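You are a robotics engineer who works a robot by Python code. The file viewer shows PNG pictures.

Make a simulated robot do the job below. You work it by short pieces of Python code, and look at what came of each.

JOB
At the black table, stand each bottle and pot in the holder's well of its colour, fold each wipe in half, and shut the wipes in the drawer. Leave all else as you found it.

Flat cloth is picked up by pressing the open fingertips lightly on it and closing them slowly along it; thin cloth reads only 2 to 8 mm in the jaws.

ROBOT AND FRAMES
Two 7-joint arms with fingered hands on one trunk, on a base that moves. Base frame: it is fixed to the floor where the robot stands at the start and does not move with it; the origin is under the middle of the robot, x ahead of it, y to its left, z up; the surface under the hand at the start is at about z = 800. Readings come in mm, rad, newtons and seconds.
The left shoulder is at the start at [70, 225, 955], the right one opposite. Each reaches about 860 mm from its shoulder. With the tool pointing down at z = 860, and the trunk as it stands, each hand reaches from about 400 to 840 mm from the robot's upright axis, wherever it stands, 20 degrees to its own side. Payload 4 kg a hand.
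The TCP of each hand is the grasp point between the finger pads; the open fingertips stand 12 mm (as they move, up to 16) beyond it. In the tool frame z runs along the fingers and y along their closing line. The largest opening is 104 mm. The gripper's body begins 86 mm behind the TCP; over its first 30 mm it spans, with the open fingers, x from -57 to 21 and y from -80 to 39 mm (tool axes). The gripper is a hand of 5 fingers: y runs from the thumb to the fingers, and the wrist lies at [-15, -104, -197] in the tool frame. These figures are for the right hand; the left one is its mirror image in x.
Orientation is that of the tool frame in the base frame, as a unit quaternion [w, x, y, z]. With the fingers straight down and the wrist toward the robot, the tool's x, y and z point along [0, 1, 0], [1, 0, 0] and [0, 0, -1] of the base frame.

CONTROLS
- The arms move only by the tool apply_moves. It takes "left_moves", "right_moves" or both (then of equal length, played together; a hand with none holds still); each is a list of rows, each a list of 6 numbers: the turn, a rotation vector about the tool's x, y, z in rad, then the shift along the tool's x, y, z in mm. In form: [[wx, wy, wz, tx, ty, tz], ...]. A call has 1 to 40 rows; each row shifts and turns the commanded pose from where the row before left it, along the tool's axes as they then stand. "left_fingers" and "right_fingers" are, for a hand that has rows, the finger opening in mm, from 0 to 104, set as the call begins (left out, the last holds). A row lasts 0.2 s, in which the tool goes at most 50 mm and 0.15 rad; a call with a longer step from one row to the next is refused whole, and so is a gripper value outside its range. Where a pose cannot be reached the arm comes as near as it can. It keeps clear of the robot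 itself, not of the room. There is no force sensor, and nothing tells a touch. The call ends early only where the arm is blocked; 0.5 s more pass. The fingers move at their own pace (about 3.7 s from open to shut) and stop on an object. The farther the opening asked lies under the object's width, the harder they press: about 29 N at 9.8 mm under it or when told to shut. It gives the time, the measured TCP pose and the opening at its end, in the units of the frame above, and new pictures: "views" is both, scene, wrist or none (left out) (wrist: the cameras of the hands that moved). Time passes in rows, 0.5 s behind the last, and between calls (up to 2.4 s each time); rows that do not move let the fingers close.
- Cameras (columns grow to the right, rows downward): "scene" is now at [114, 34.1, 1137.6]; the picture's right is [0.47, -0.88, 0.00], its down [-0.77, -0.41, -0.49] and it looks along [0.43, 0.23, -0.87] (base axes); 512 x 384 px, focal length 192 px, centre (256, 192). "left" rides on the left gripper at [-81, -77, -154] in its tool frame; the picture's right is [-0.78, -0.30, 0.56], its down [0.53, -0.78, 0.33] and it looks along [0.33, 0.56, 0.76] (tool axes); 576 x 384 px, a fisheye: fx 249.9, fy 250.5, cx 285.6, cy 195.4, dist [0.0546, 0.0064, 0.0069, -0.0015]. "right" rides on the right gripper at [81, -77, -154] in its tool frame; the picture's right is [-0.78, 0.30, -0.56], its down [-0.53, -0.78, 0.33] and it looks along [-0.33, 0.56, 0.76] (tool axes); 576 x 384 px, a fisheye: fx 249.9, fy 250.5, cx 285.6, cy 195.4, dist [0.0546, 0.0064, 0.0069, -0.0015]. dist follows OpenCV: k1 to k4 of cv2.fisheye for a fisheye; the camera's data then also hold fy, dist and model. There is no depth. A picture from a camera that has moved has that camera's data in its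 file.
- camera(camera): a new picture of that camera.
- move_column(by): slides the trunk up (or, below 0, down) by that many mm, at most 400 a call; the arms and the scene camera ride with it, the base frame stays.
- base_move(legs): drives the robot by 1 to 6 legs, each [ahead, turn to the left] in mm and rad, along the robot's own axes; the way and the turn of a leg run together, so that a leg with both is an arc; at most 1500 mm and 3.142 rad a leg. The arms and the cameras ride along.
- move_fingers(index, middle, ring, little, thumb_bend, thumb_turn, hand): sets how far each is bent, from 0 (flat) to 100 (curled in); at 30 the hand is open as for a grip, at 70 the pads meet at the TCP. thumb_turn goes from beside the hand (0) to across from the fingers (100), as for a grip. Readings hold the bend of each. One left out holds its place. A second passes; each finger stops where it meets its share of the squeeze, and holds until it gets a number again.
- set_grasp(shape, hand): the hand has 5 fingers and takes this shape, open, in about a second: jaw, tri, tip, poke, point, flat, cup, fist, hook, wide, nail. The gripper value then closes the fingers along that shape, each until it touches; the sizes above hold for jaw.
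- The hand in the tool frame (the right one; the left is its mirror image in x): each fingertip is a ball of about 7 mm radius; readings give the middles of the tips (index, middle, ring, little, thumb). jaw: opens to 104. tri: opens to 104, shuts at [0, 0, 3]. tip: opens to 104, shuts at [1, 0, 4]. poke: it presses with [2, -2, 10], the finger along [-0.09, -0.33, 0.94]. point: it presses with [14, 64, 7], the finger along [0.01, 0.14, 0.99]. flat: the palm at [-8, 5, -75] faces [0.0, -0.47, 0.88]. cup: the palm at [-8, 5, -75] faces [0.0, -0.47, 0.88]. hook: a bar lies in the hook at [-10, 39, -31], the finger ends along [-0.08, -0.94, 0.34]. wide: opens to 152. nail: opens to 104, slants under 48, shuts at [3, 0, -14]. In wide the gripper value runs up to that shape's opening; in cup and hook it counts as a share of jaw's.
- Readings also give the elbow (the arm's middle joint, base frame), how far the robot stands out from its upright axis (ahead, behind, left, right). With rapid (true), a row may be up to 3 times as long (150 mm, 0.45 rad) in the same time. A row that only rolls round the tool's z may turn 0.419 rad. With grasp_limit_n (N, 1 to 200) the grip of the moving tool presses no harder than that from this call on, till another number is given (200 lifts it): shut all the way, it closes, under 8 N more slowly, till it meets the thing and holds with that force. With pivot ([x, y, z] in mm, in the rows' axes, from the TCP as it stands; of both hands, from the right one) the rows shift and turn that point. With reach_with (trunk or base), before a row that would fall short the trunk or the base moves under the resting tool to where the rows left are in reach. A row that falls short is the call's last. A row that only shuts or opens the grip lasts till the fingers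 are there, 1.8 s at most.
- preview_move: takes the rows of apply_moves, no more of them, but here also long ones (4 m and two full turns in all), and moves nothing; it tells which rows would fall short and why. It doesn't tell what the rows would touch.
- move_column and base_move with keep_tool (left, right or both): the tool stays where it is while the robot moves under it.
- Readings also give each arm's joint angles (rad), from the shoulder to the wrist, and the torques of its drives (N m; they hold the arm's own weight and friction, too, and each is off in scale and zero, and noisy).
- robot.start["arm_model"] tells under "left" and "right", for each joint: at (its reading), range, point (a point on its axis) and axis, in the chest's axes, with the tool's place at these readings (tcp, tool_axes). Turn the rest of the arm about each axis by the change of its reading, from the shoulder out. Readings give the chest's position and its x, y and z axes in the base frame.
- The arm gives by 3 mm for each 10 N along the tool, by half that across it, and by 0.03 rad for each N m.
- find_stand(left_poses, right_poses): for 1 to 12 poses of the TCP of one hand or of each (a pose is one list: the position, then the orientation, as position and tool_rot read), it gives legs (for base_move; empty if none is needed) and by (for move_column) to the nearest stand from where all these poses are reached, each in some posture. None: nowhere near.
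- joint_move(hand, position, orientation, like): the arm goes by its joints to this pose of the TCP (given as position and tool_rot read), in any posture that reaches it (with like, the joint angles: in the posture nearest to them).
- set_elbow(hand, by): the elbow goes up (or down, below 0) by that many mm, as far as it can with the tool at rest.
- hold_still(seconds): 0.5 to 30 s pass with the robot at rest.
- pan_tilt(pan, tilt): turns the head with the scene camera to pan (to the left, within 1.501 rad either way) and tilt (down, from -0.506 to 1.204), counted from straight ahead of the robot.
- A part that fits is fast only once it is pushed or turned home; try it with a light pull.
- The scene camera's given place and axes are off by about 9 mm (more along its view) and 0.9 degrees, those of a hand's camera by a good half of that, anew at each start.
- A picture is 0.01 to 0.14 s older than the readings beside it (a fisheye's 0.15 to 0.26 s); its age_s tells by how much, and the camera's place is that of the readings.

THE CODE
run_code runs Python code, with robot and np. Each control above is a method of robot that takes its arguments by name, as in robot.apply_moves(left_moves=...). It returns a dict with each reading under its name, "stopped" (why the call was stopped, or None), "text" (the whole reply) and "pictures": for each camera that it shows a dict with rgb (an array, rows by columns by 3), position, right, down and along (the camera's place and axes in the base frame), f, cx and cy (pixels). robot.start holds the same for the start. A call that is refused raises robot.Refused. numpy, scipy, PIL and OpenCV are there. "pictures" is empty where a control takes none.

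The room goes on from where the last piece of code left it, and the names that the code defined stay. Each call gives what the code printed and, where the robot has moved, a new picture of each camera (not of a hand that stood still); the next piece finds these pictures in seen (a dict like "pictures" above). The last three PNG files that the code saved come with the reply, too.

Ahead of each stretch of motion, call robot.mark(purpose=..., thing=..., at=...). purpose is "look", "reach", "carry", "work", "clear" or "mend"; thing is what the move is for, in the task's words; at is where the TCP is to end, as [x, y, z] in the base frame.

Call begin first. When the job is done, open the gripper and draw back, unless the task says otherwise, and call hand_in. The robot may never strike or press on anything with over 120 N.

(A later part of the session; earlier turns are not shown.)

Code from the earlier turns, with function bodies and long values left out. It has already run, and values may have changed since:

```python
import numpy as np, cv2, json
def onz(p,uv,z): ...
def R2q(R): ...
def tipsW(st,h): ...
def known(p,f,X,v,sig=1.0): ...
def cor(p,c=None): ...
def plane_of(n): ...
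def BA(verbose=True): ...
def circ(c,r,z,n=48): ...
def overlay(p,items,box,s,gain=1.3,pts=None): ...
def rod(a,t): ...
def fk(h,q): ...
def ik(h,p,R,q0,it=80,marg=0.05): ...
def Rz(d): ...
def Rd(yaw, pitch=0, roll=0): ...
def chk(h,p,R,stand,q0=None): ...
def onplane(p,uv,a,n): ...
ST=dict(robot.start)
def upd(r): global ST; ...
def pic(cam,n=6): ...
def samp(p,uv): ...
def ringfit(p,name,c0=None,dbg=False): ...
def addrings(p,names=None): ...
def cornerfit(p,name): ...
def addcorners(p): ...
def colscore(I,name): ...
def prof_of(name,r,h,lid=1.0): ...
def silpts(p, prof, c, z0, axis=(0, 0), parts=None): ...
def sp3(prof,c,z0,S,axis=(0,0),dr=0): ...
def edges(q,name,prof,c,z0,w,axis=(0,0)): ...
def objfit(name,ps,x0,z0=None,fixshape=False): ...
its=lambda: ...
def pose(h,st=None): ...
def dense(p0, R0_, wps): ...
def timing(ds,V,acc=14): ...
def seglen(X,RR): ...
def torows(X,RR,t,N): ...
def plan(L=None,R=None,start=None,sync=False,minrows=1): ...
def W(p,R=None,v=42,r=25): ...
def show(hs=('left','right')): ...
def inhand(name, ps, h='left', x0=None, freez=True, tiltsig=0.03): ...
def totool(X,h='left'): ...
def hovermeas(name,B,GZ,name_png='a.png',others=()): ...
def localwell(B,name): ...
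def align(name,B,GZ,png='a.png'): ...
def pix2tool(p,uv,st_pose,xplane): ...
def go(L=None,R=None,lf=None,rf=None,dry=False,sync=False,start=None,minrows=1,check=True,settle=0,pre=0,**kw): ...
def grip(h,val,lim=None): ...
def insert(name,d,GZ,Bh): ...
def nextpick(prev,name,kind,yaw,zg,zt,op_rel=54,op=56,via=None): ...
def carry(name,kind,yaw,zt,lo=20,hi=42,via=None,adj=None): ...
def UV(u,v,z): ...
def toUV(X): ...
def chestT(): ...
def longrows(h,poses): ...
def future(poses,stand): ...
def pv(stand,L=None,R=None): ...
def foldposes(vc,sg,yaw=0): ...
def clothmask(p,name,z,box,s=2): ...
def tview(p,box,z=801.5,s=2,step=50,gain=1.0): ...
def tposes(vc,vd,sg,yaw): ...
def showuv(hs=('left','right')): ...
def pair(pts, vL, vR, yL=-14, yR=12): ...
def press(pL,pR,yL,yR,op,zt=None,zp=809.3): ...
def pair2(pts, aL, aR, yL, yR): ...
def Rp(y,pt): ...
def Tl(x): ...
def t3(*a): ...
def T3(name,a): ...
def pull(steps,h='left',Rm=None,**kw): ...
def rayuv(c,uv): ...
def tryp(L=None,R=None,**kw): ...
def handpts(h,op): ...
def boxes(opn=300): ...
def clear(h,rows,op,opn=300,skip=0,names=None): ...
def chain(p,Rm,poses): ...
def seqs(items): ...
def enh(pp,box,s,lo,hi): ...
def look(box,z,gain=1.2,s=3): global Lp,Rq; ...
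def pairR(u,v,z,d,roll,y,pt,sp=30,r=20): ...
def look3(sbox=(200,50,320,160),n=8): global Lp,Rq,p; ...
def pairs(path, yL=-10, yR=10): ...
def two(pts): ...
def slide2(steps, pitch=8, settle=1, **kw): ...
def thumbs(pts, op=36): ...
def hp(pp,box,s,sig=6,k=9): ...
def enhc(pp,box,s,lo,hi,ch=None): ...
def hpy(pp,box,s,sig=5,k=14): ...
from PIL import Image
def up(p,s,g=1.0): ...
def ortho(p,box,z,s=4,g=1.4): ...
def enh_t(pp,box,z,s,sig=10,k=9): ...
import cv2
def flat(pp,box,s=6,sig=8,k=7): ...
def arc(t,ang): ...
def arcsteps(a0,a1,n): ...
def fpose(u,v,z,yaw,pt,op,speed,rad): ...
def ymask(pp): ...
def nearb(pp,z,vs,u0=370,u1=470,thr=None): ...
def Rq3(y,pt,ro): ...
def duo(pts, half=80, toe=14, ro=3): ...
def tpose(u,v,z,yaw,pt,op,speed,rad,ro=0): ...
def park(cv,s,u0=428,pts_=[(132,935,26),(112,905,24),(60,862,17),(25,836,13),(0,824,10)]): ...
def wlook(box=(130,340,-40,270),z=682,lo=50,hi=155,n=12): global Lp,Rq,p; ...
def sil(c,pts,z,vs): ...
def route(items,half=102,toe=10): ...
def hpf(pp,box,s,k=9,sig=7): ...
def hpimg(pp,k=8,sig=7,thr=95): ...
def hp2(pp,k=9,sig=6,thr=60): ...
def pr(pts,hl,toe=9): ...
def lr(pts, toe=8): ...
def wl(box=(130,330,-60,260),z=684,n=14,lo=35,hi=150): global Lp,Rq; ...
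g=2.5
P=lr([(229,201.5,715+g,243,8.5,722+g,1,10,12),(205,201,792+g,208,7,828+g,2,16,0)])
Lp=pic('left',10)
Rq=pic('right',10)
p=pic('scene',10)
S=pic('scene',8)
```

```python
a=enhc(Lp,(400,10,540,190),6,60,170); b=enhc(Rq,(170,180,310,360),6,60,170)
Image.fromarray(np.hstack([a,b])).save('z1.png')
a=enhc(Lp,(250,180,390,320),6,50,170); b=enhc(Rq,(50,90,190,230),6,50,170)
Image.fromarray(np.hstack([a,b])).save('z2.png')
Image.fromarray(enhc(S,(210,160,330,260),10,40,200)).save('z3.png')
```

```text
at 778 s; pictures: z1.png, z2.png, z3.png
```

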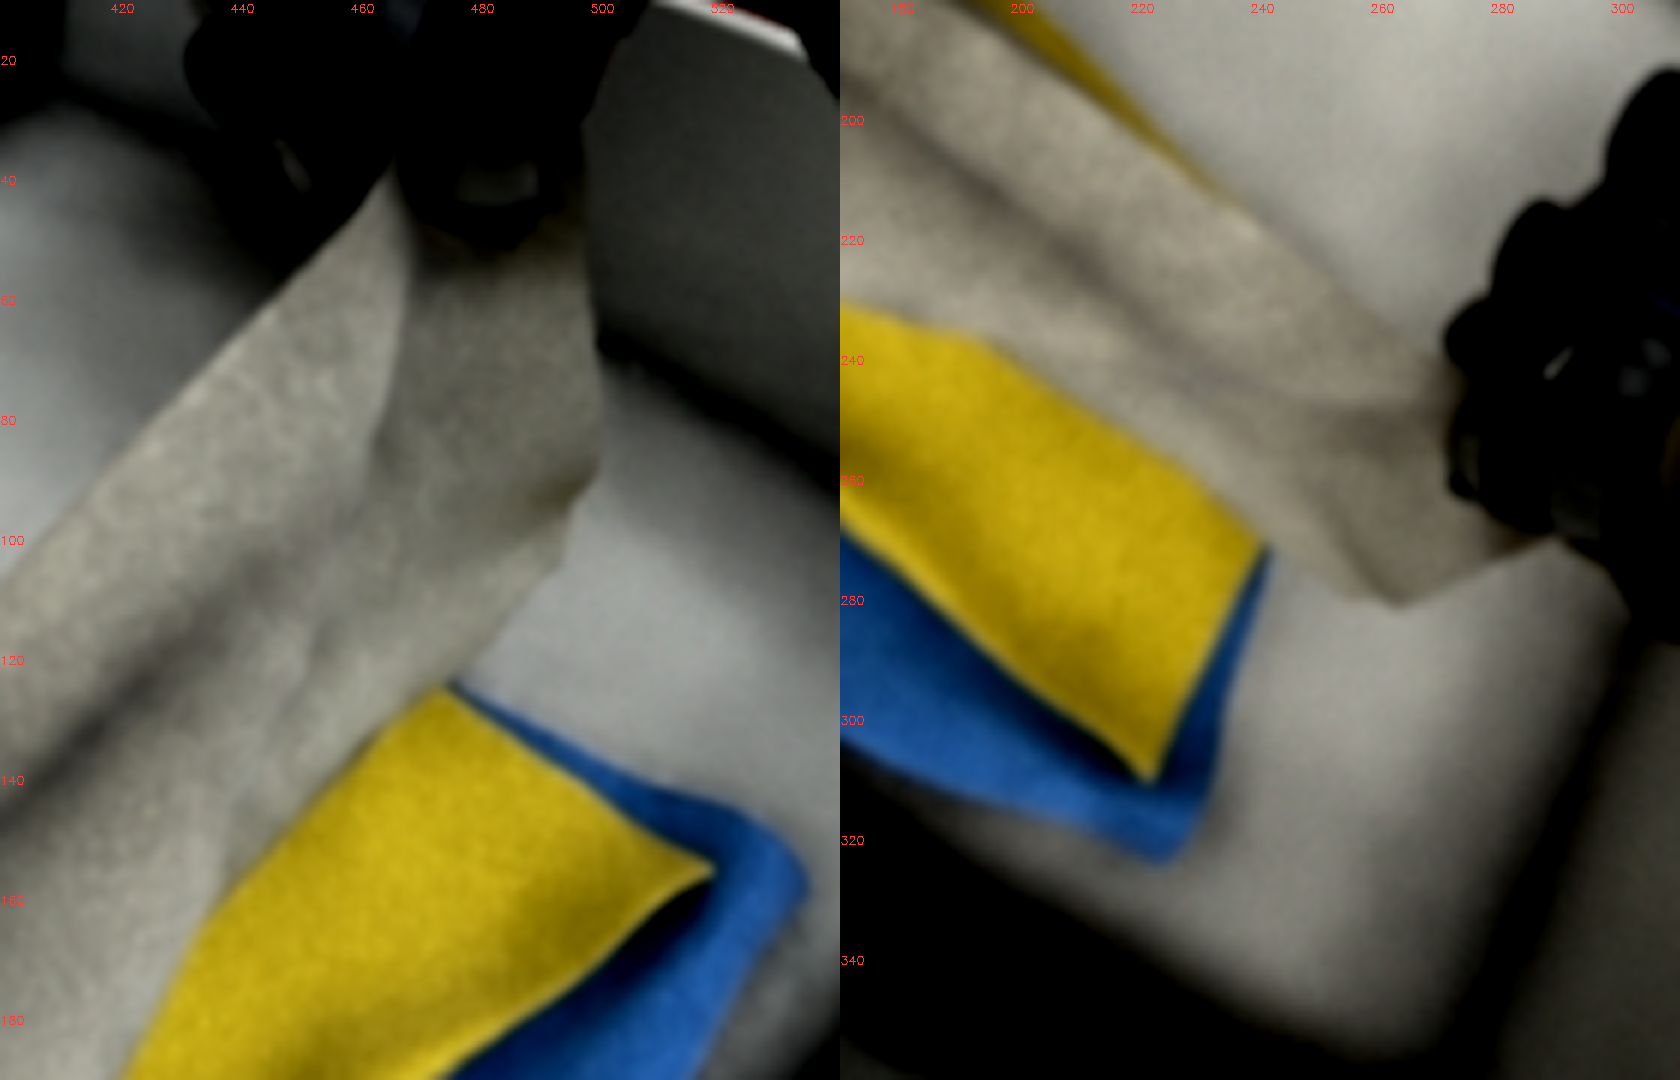

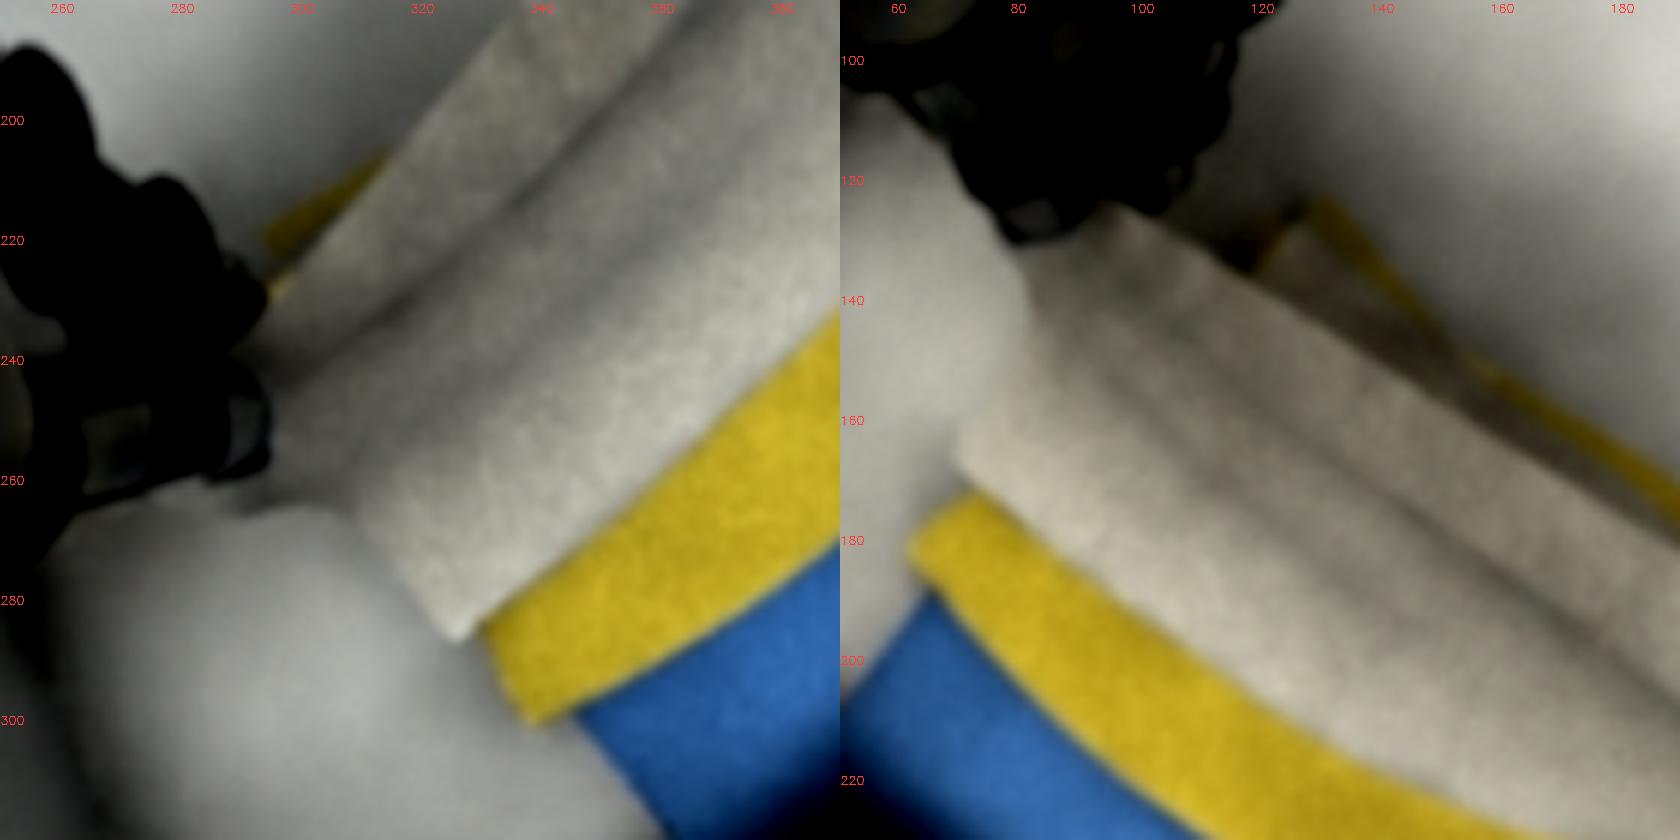

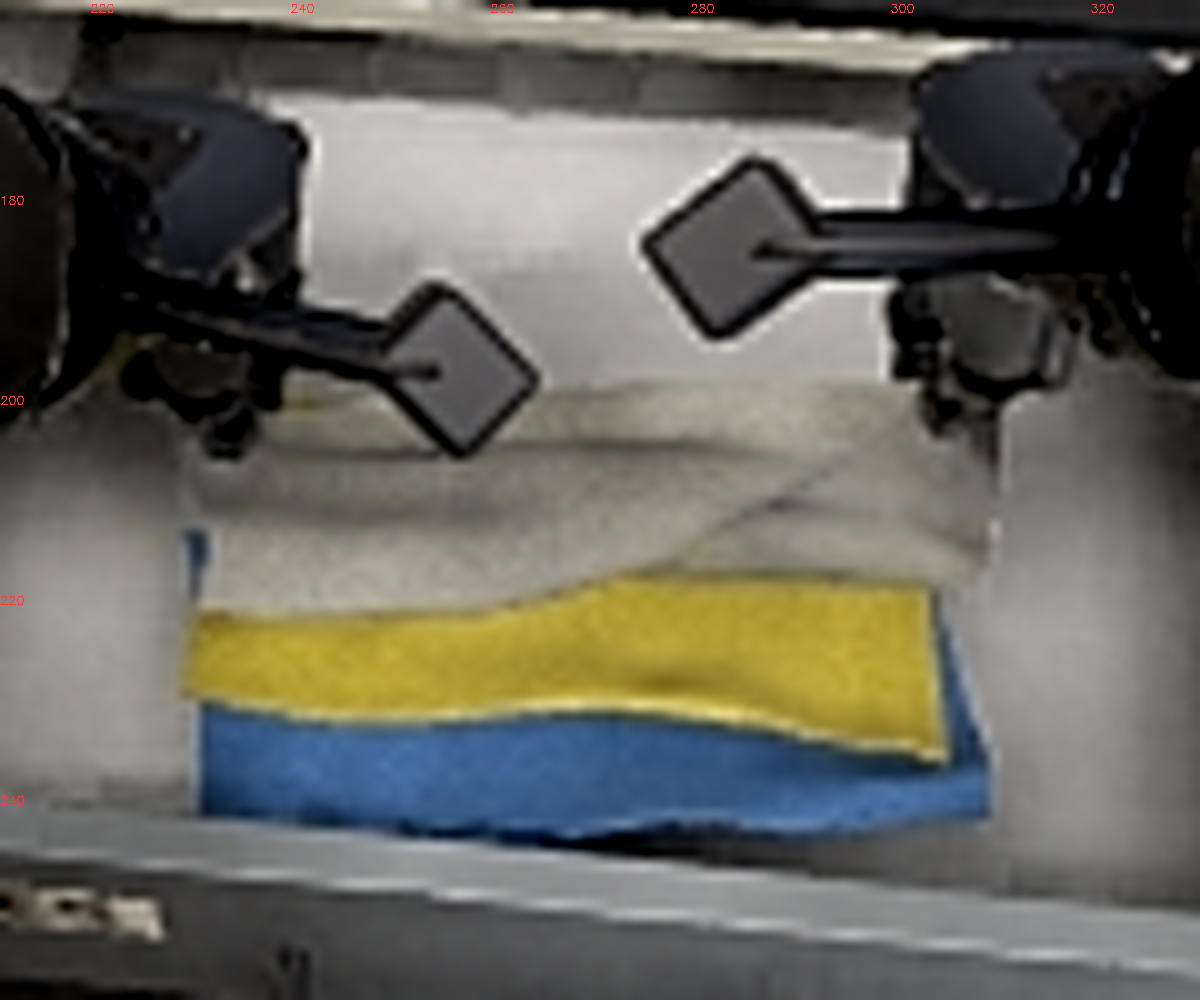

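```python
Lc=cor(Lp); Rc=cor(Rq)
T3('r kink',[(Lc,(499.5,88)),(Rc,(263.5,281.3))])
T3('r kink2',[(Lc,(492.5,103.5)),(Rc,(254,279))])
T3('l low',[(Lc,(325.5,287)),(Rc,(69.5,167))])
T3('mid liftoff',[(Lc,(433,165)),(Rc,(192,237))])
T3('l waist',[(Lc,(303,265)),(Rc,(81.5,143))])
T3('yel crest r',[(Lc,(518,155)),(Rc,(221,310))])
T3('yel crest l',[(Lc,(338.5,300.5)),(Rc,(61.5,181))])
print(toUV(onz(Rc,np.array([128.,127.]),684)))
```

```text
r kink [200.9 -24.2 751.3] [[-0.6, -0.3], [-0.1, 0.5]]
r kink2 [205.3 -23.  727.3] [[-0.3, -0.2], [-0.1, 0.3]]
l low [182.5 222.5 691.1] [[0.2, 0.1], [0.0, -0.2]]
mid liftoff [209.2  59.  706.7] [[-0.2, -0.1], [-0.1, 0.2]]
l waist [202.5 217.8 727.6] [[1.2, 0.3], [0.0, -1.2]]
yel crest r [162.9 -21.4 683.3] [[0.1, 0.1], [0.0, -0.1]]
yel crest l [165.9 222.2 677.8] [[-0.5, -0.3], [-0.2, 0.5]]
[275.3 216.2 684. ]
at 778 s; pictures: none, as the robot has not moved
```

```python
P=lr([(184,201,768,174,6.5,793,0,22,12),(177,201,748,168,5.5,762,0,18,0)])
pl=plan(P['L'],P['R'],None,True,1)
for h in pl: print(h,len(pl[h][0]),clear(h,pl[h][0],0))
robot.mark(purpose='work',thing='white wipe: lay its lower half out in the drawer',at=UV(177,201,748).tolist())
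go(**P,sync=True); showuv()
wl(box=(110,340,-60,260),z=684,n=12)
S=pic('scene',8); Image.fromarray(enhc(S,(210,160,330,260),10,40,200)).save('z3.png')
```

```text
left 6 {}
right 6 {}
left [149.  222.2 748.1] yaw/pitch/roll [-0.6 -0.   0.2] open 0.0 elbow [7.0, 546.0, 954.0] q [1.16, 0.78, -1.61, 2.42, 0.48, -1.53, 1.51]
right [166.4  28.  761.6] yaw/pitch/roll [15.4  0.5  0.1] open 0.0 elbow [171.0, -273.0, 1097.0] q [1.76, 0.57, -2.18, 2.44, -2.53, 1.32, -1.15]
t 779.5 base [-229.5, 71.3, 0.132] chest z 1054.2
left uv [176.7 200.9 748.1] ypr [-8.1 -0.   0.2] open 0.0 tips z [743.3 743.  748.3 760.7 744.2] tq [11.41, 0.95, 5.77, 2.3, -0.92, -0.02, 0.06]
right uv [168.6   6.  761.6] ypr [7.9 0.5 0.1] open 0.0 tips z [757.3 758.1 762.1 773.  758.2] tq [12.11, -0.84, 4.27, 1.39, -0.7, 0.33, 0.22]
at 780 s; pictures: scene, right, left, t3.png, lr2.png, z3.png
```

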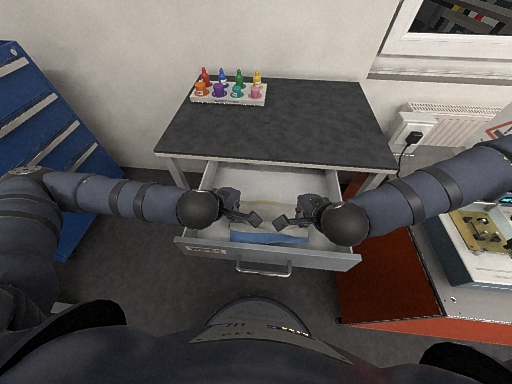

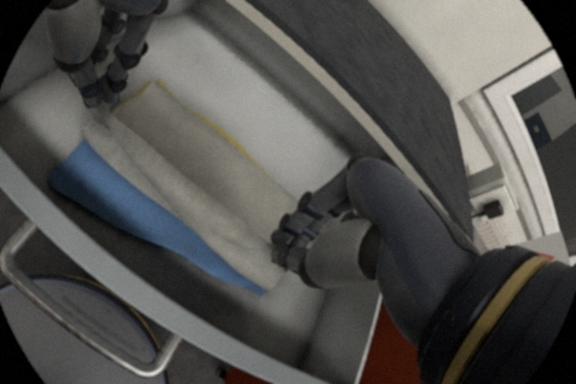

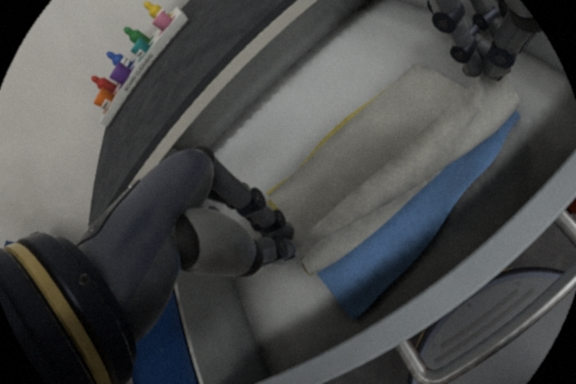

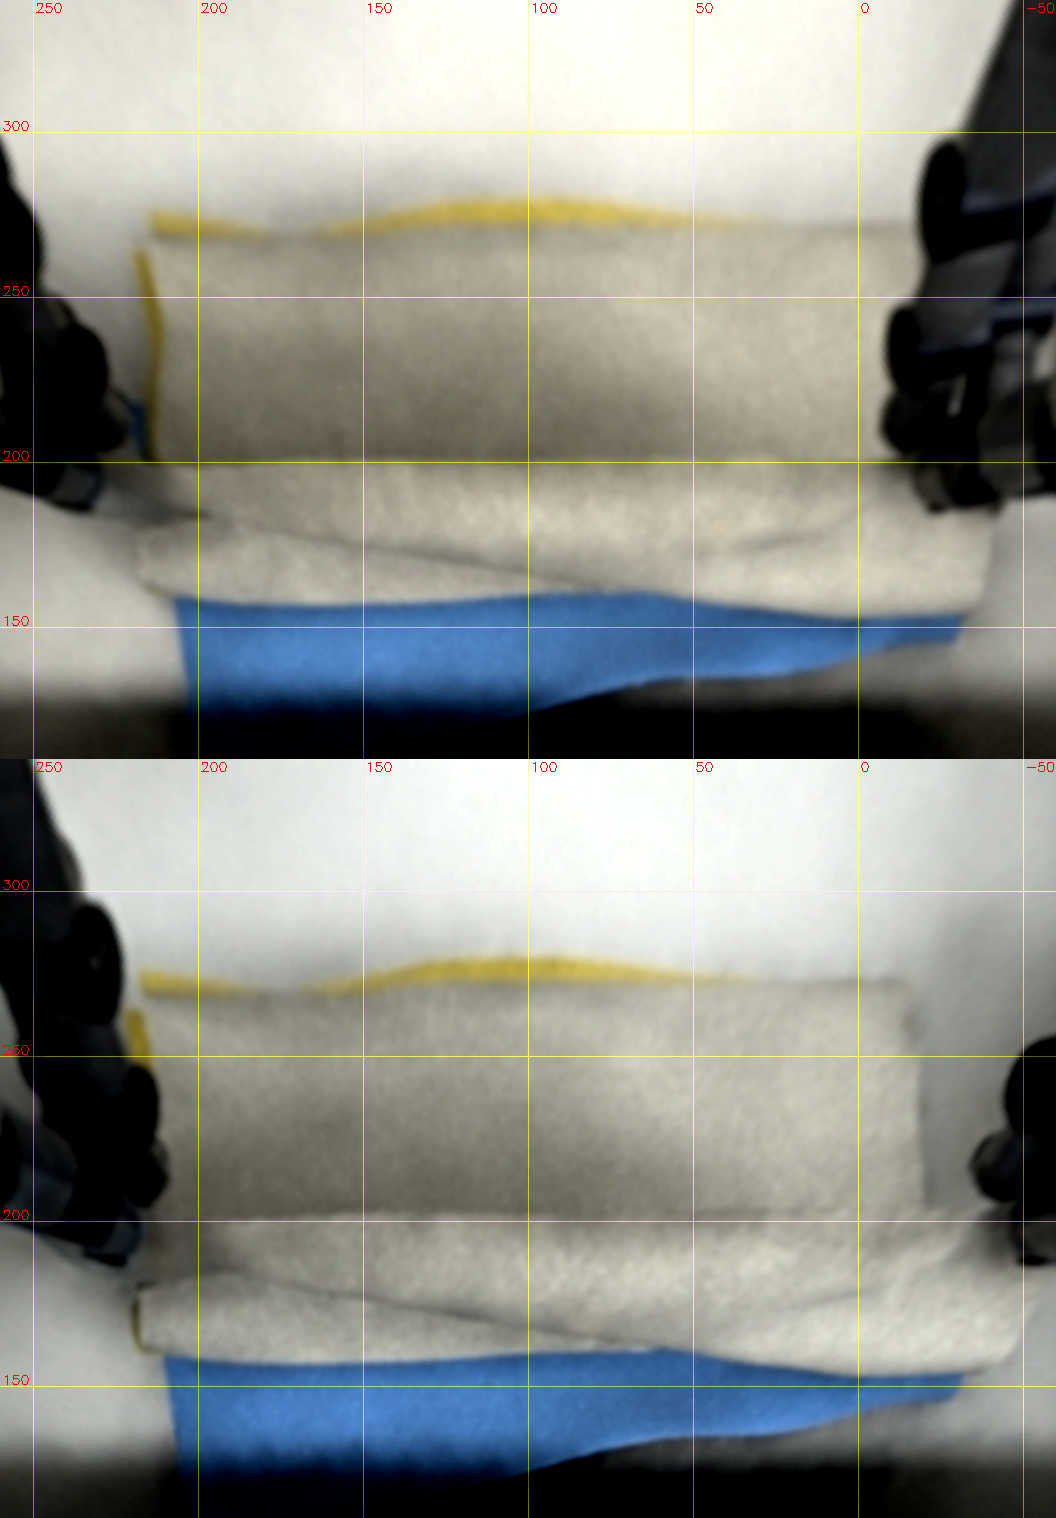

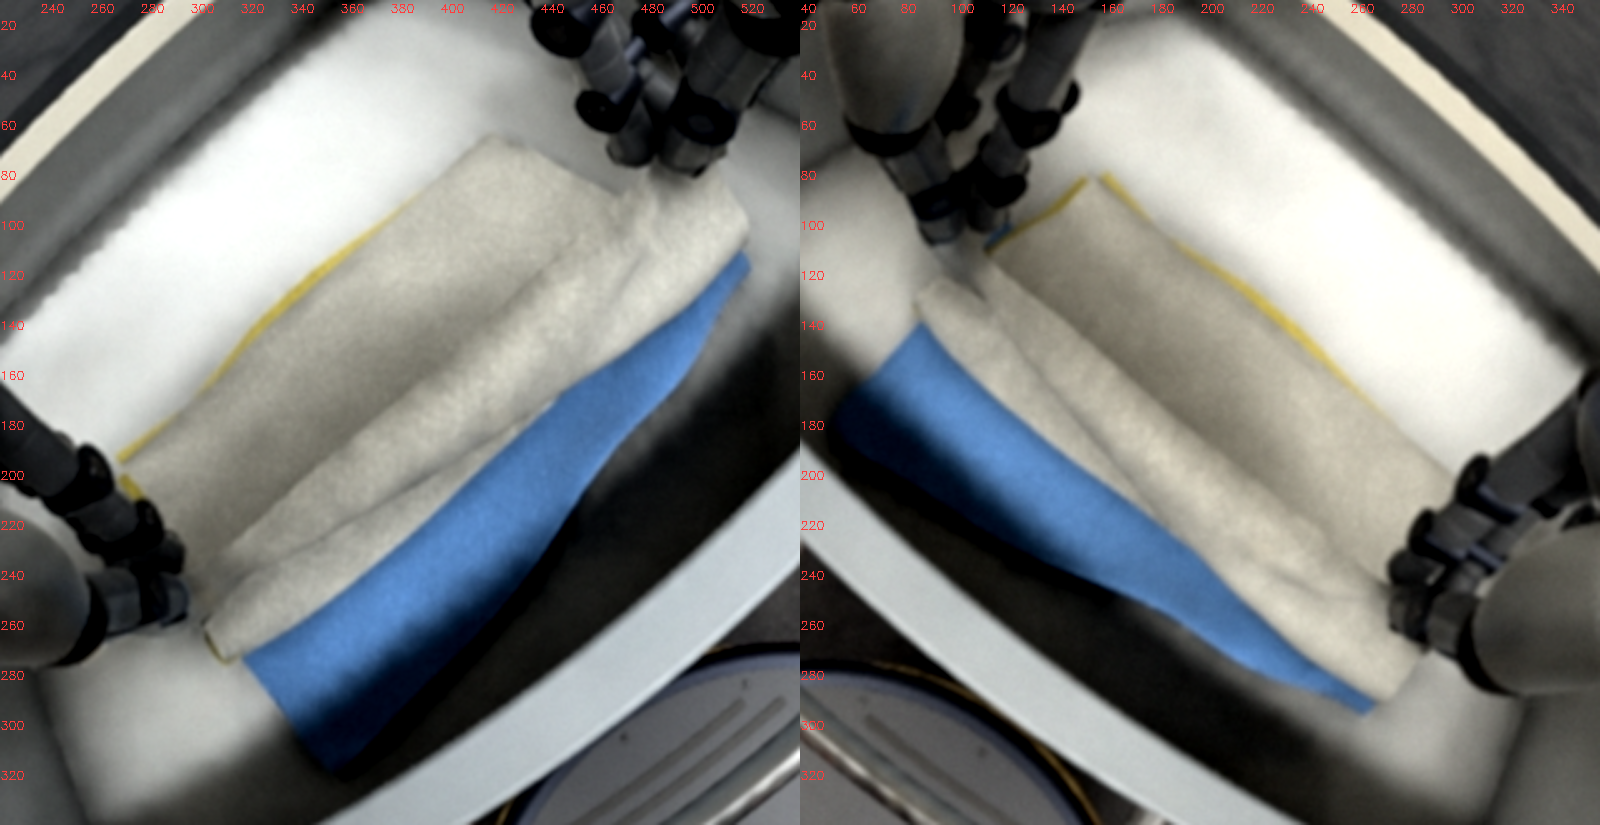

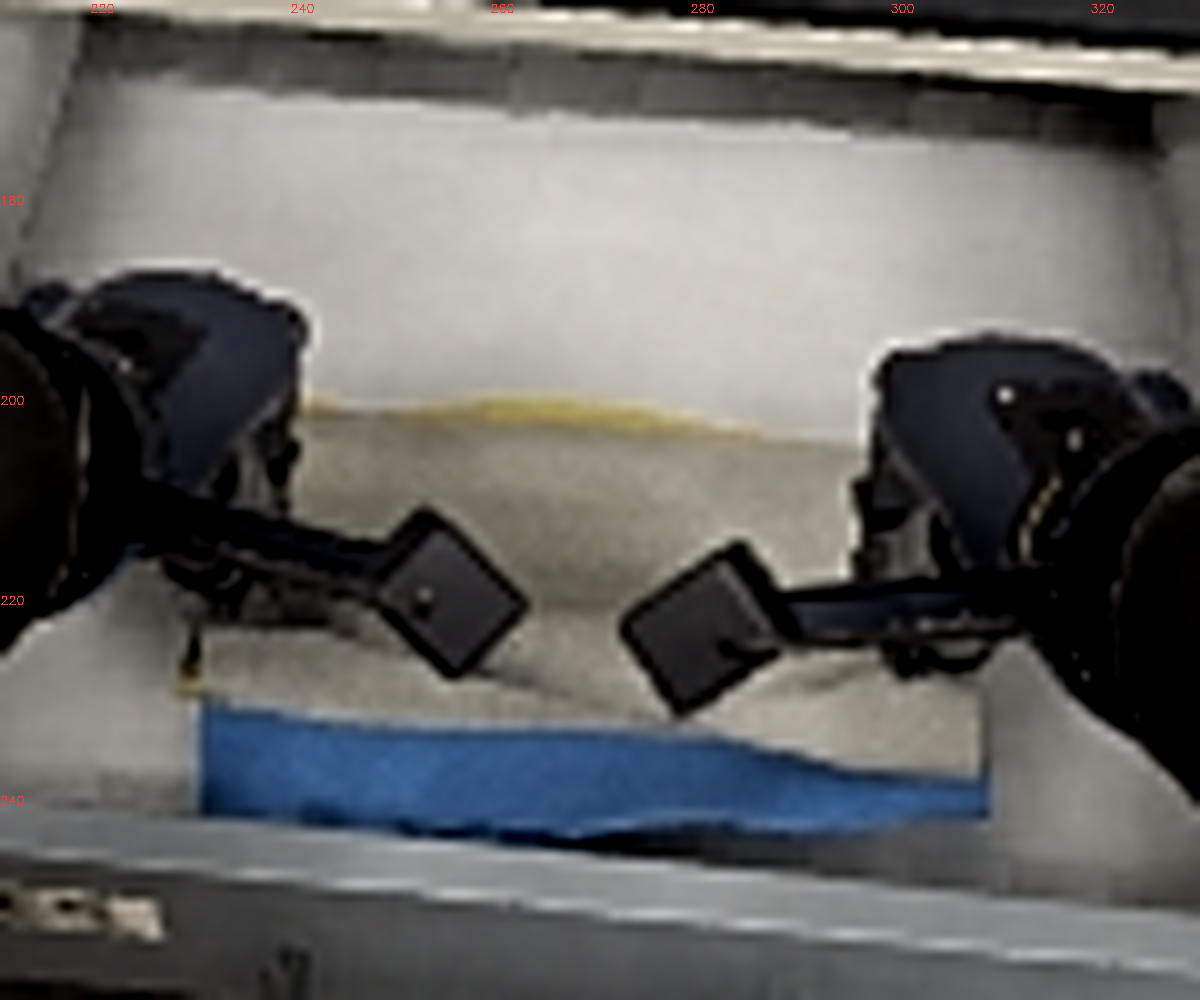

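```python
P=lr([(202,201,752,200,5,756,0,20,14),(228,201,735,228,5,737,0,18,10),(243,201,716,243,5,716,0,14,0)])
pl=plan(P['L'],P['R'],None,True,1)
for h in pl: print(h,len(pl[h][0]),clear(h,pl[h][0],0))
robot.mark(purpose='work',thing='white wipe: fold the top half over',at=UV(243,201,716).tolist())
go(**P,sync=True); showuv()
wl(box=(110,340,-60,260),z=684,n=12)
S=pic('scene',8); Image.fromarray(enhc(S,(210,160,330,260),10,40,200)).save('z3.png')
```

```text
left 7 {'floor': (31.0, 6, [28.0, 8.0, 4.0])}
right 7 {'floor': (31.0, 6, [6.0, 8.0, 4.0])}
left [214.5 230.7 715.9] yaw/pitch/roll [-0.6  0.1 -0.2] open 0.0 elbow [12.0, 540.0, 950.0] q [1.15, 0.76, -1.6, 2.17, 0.49, -1.33, 1.41]
right [240.   37.3 715.3] yaw/pitch/roll [16.  -0.3  0. ] open 0.0 elbow [175.0, -269.0, 1075.0] q [1.68, 0.56, -2.21, 2.15, -2.56, 1.1, -1.3]
t 781.4 base [-229.5, 71.3, 0.132] chest z 1054.4
left uv [242.8 200.7 715.9] ypr [-8.1  0.1 -0.2] open 0.0 tips z [711.1 710.8 715.9 728.2 712.8] tq [12.83, 1.48, 6.51, 2.26, -0.91, 0.02, 0.08]
right uv [242.8   5.7 715.3] ypr [ 8.5 -0.3  0. ] open 0.0 tips z [711.  711.8 715.8 726.8 712. ] tq [14.42, -0.17, 4.76, 1.64, -0.71, 0.25, 0.21]
at 781 s; pictures: scene, right, left, t3.png, lr2.png, z3.png
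```

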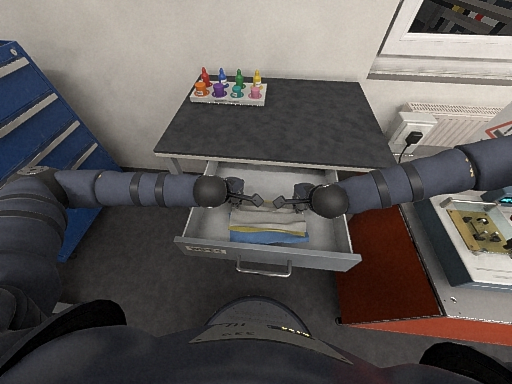

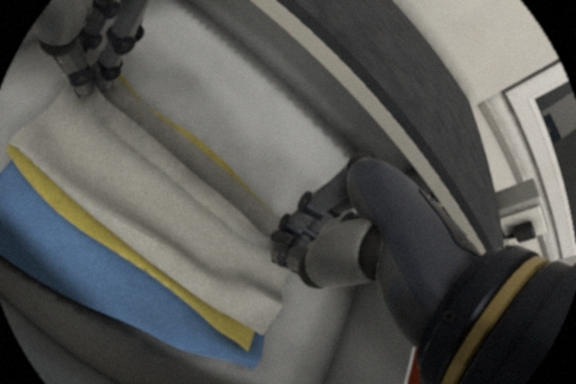

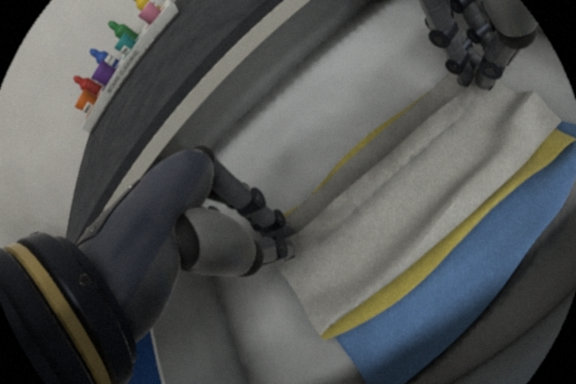

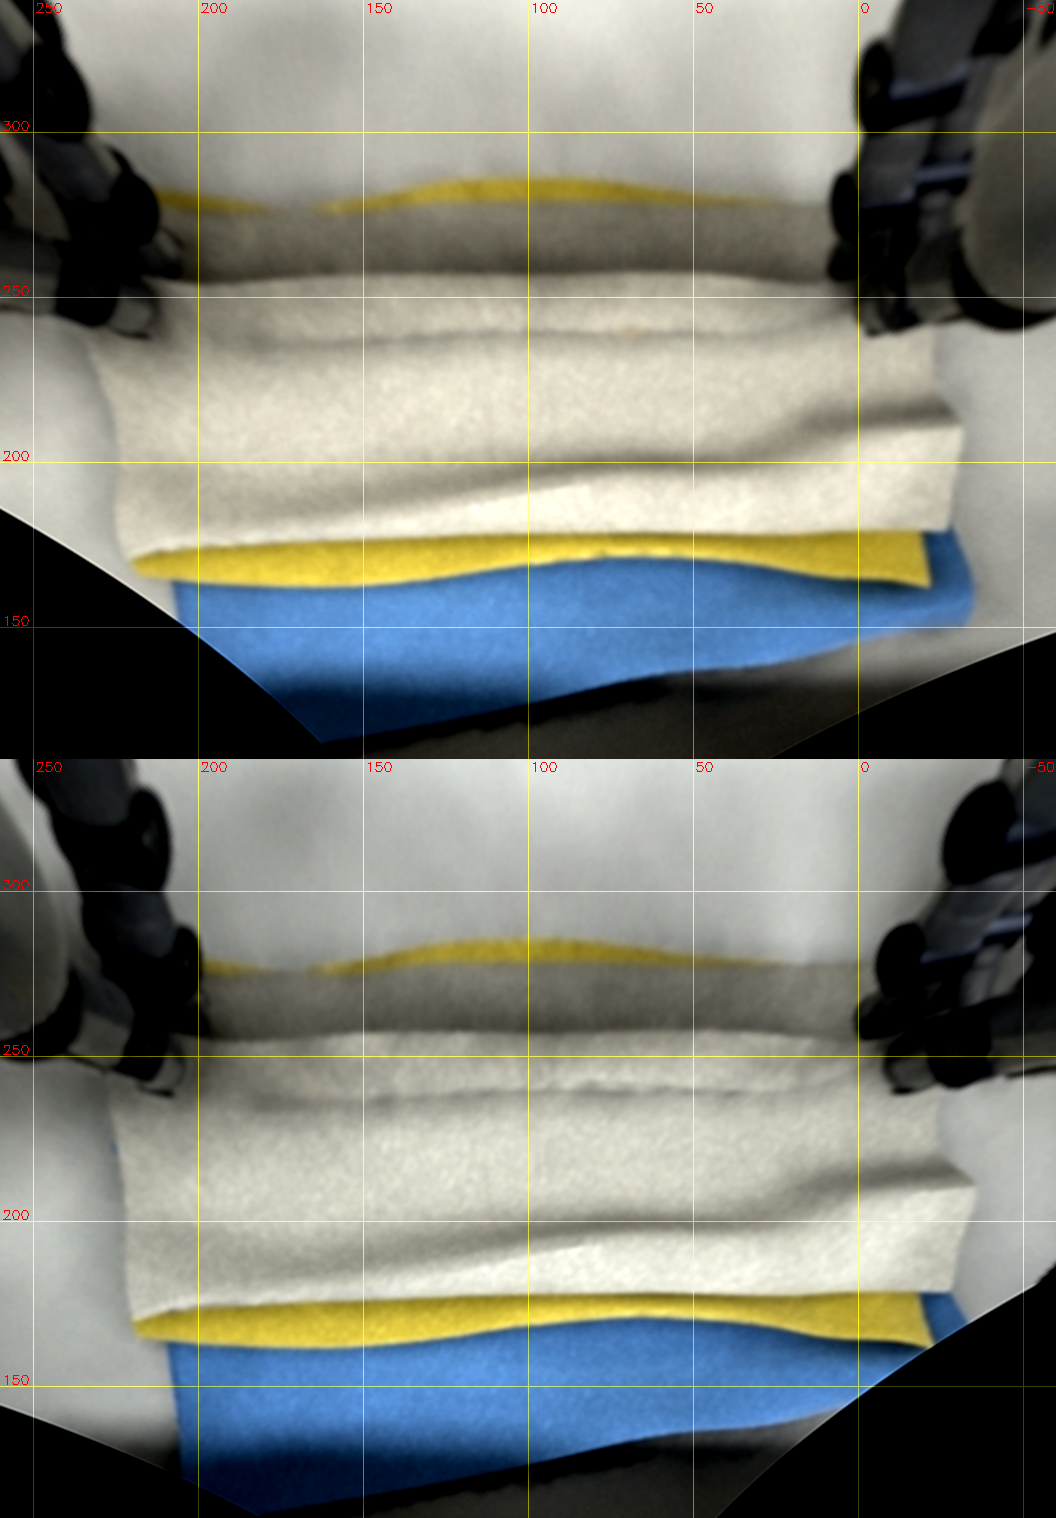

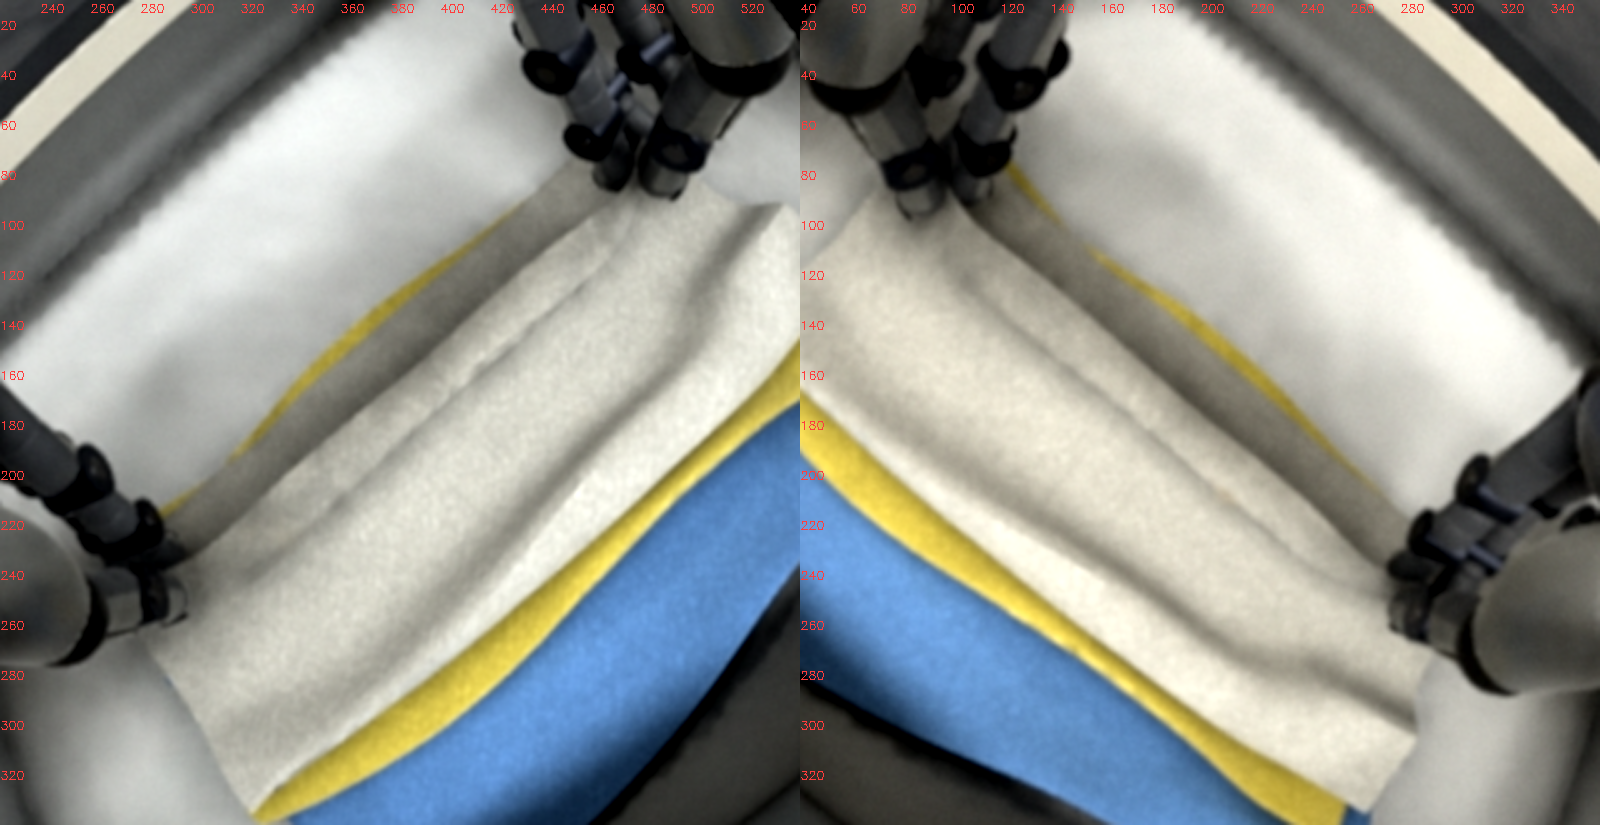

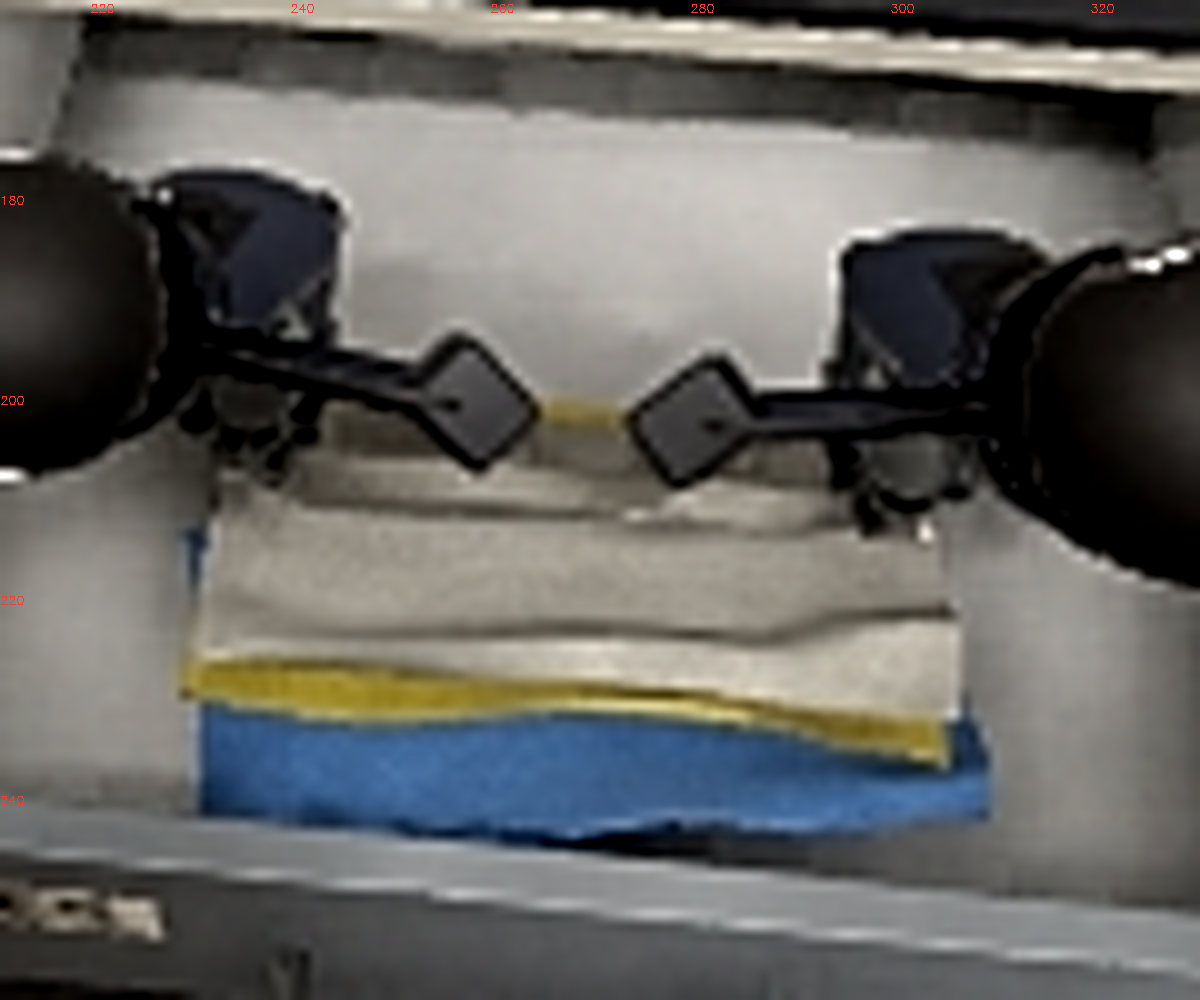

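```python
a=enhc(Lp,(430,40,576,190),6,50,160); b=enhc(Rq,(180,200,326,350),6,50,160)
Image.fromarray(np.hstack([a,b])).save('z1.png')
a=enhc(Lp,(250,200,396,350),6,50,160); b=enhc(Rq,(0,40,146,190),6,50,160)
Image.fromarray(np.hstack([a,b])).save('z2.png')
for h in ('left','right'): print(h,np.round([toUV(t) for t in tipsW(ST,h)],1).tolist())
```

```text
left [[245.5, 194.9, 711.1], [247.4, 205.4, 710.8], [246.7, 228.2, 715.9], [251.3, 242.9, 728.2], [233.3, 200.7, 712.8]]
right [[245.1, 11.7, 711.0], [246.7, -4.0, 711.8], [246.2, -20.5, 715.8], [250.1, -35.9, 726.8], [234.7, 5.7, 712.0]]
at 781 s; pictures: z1.png, z2.png
```

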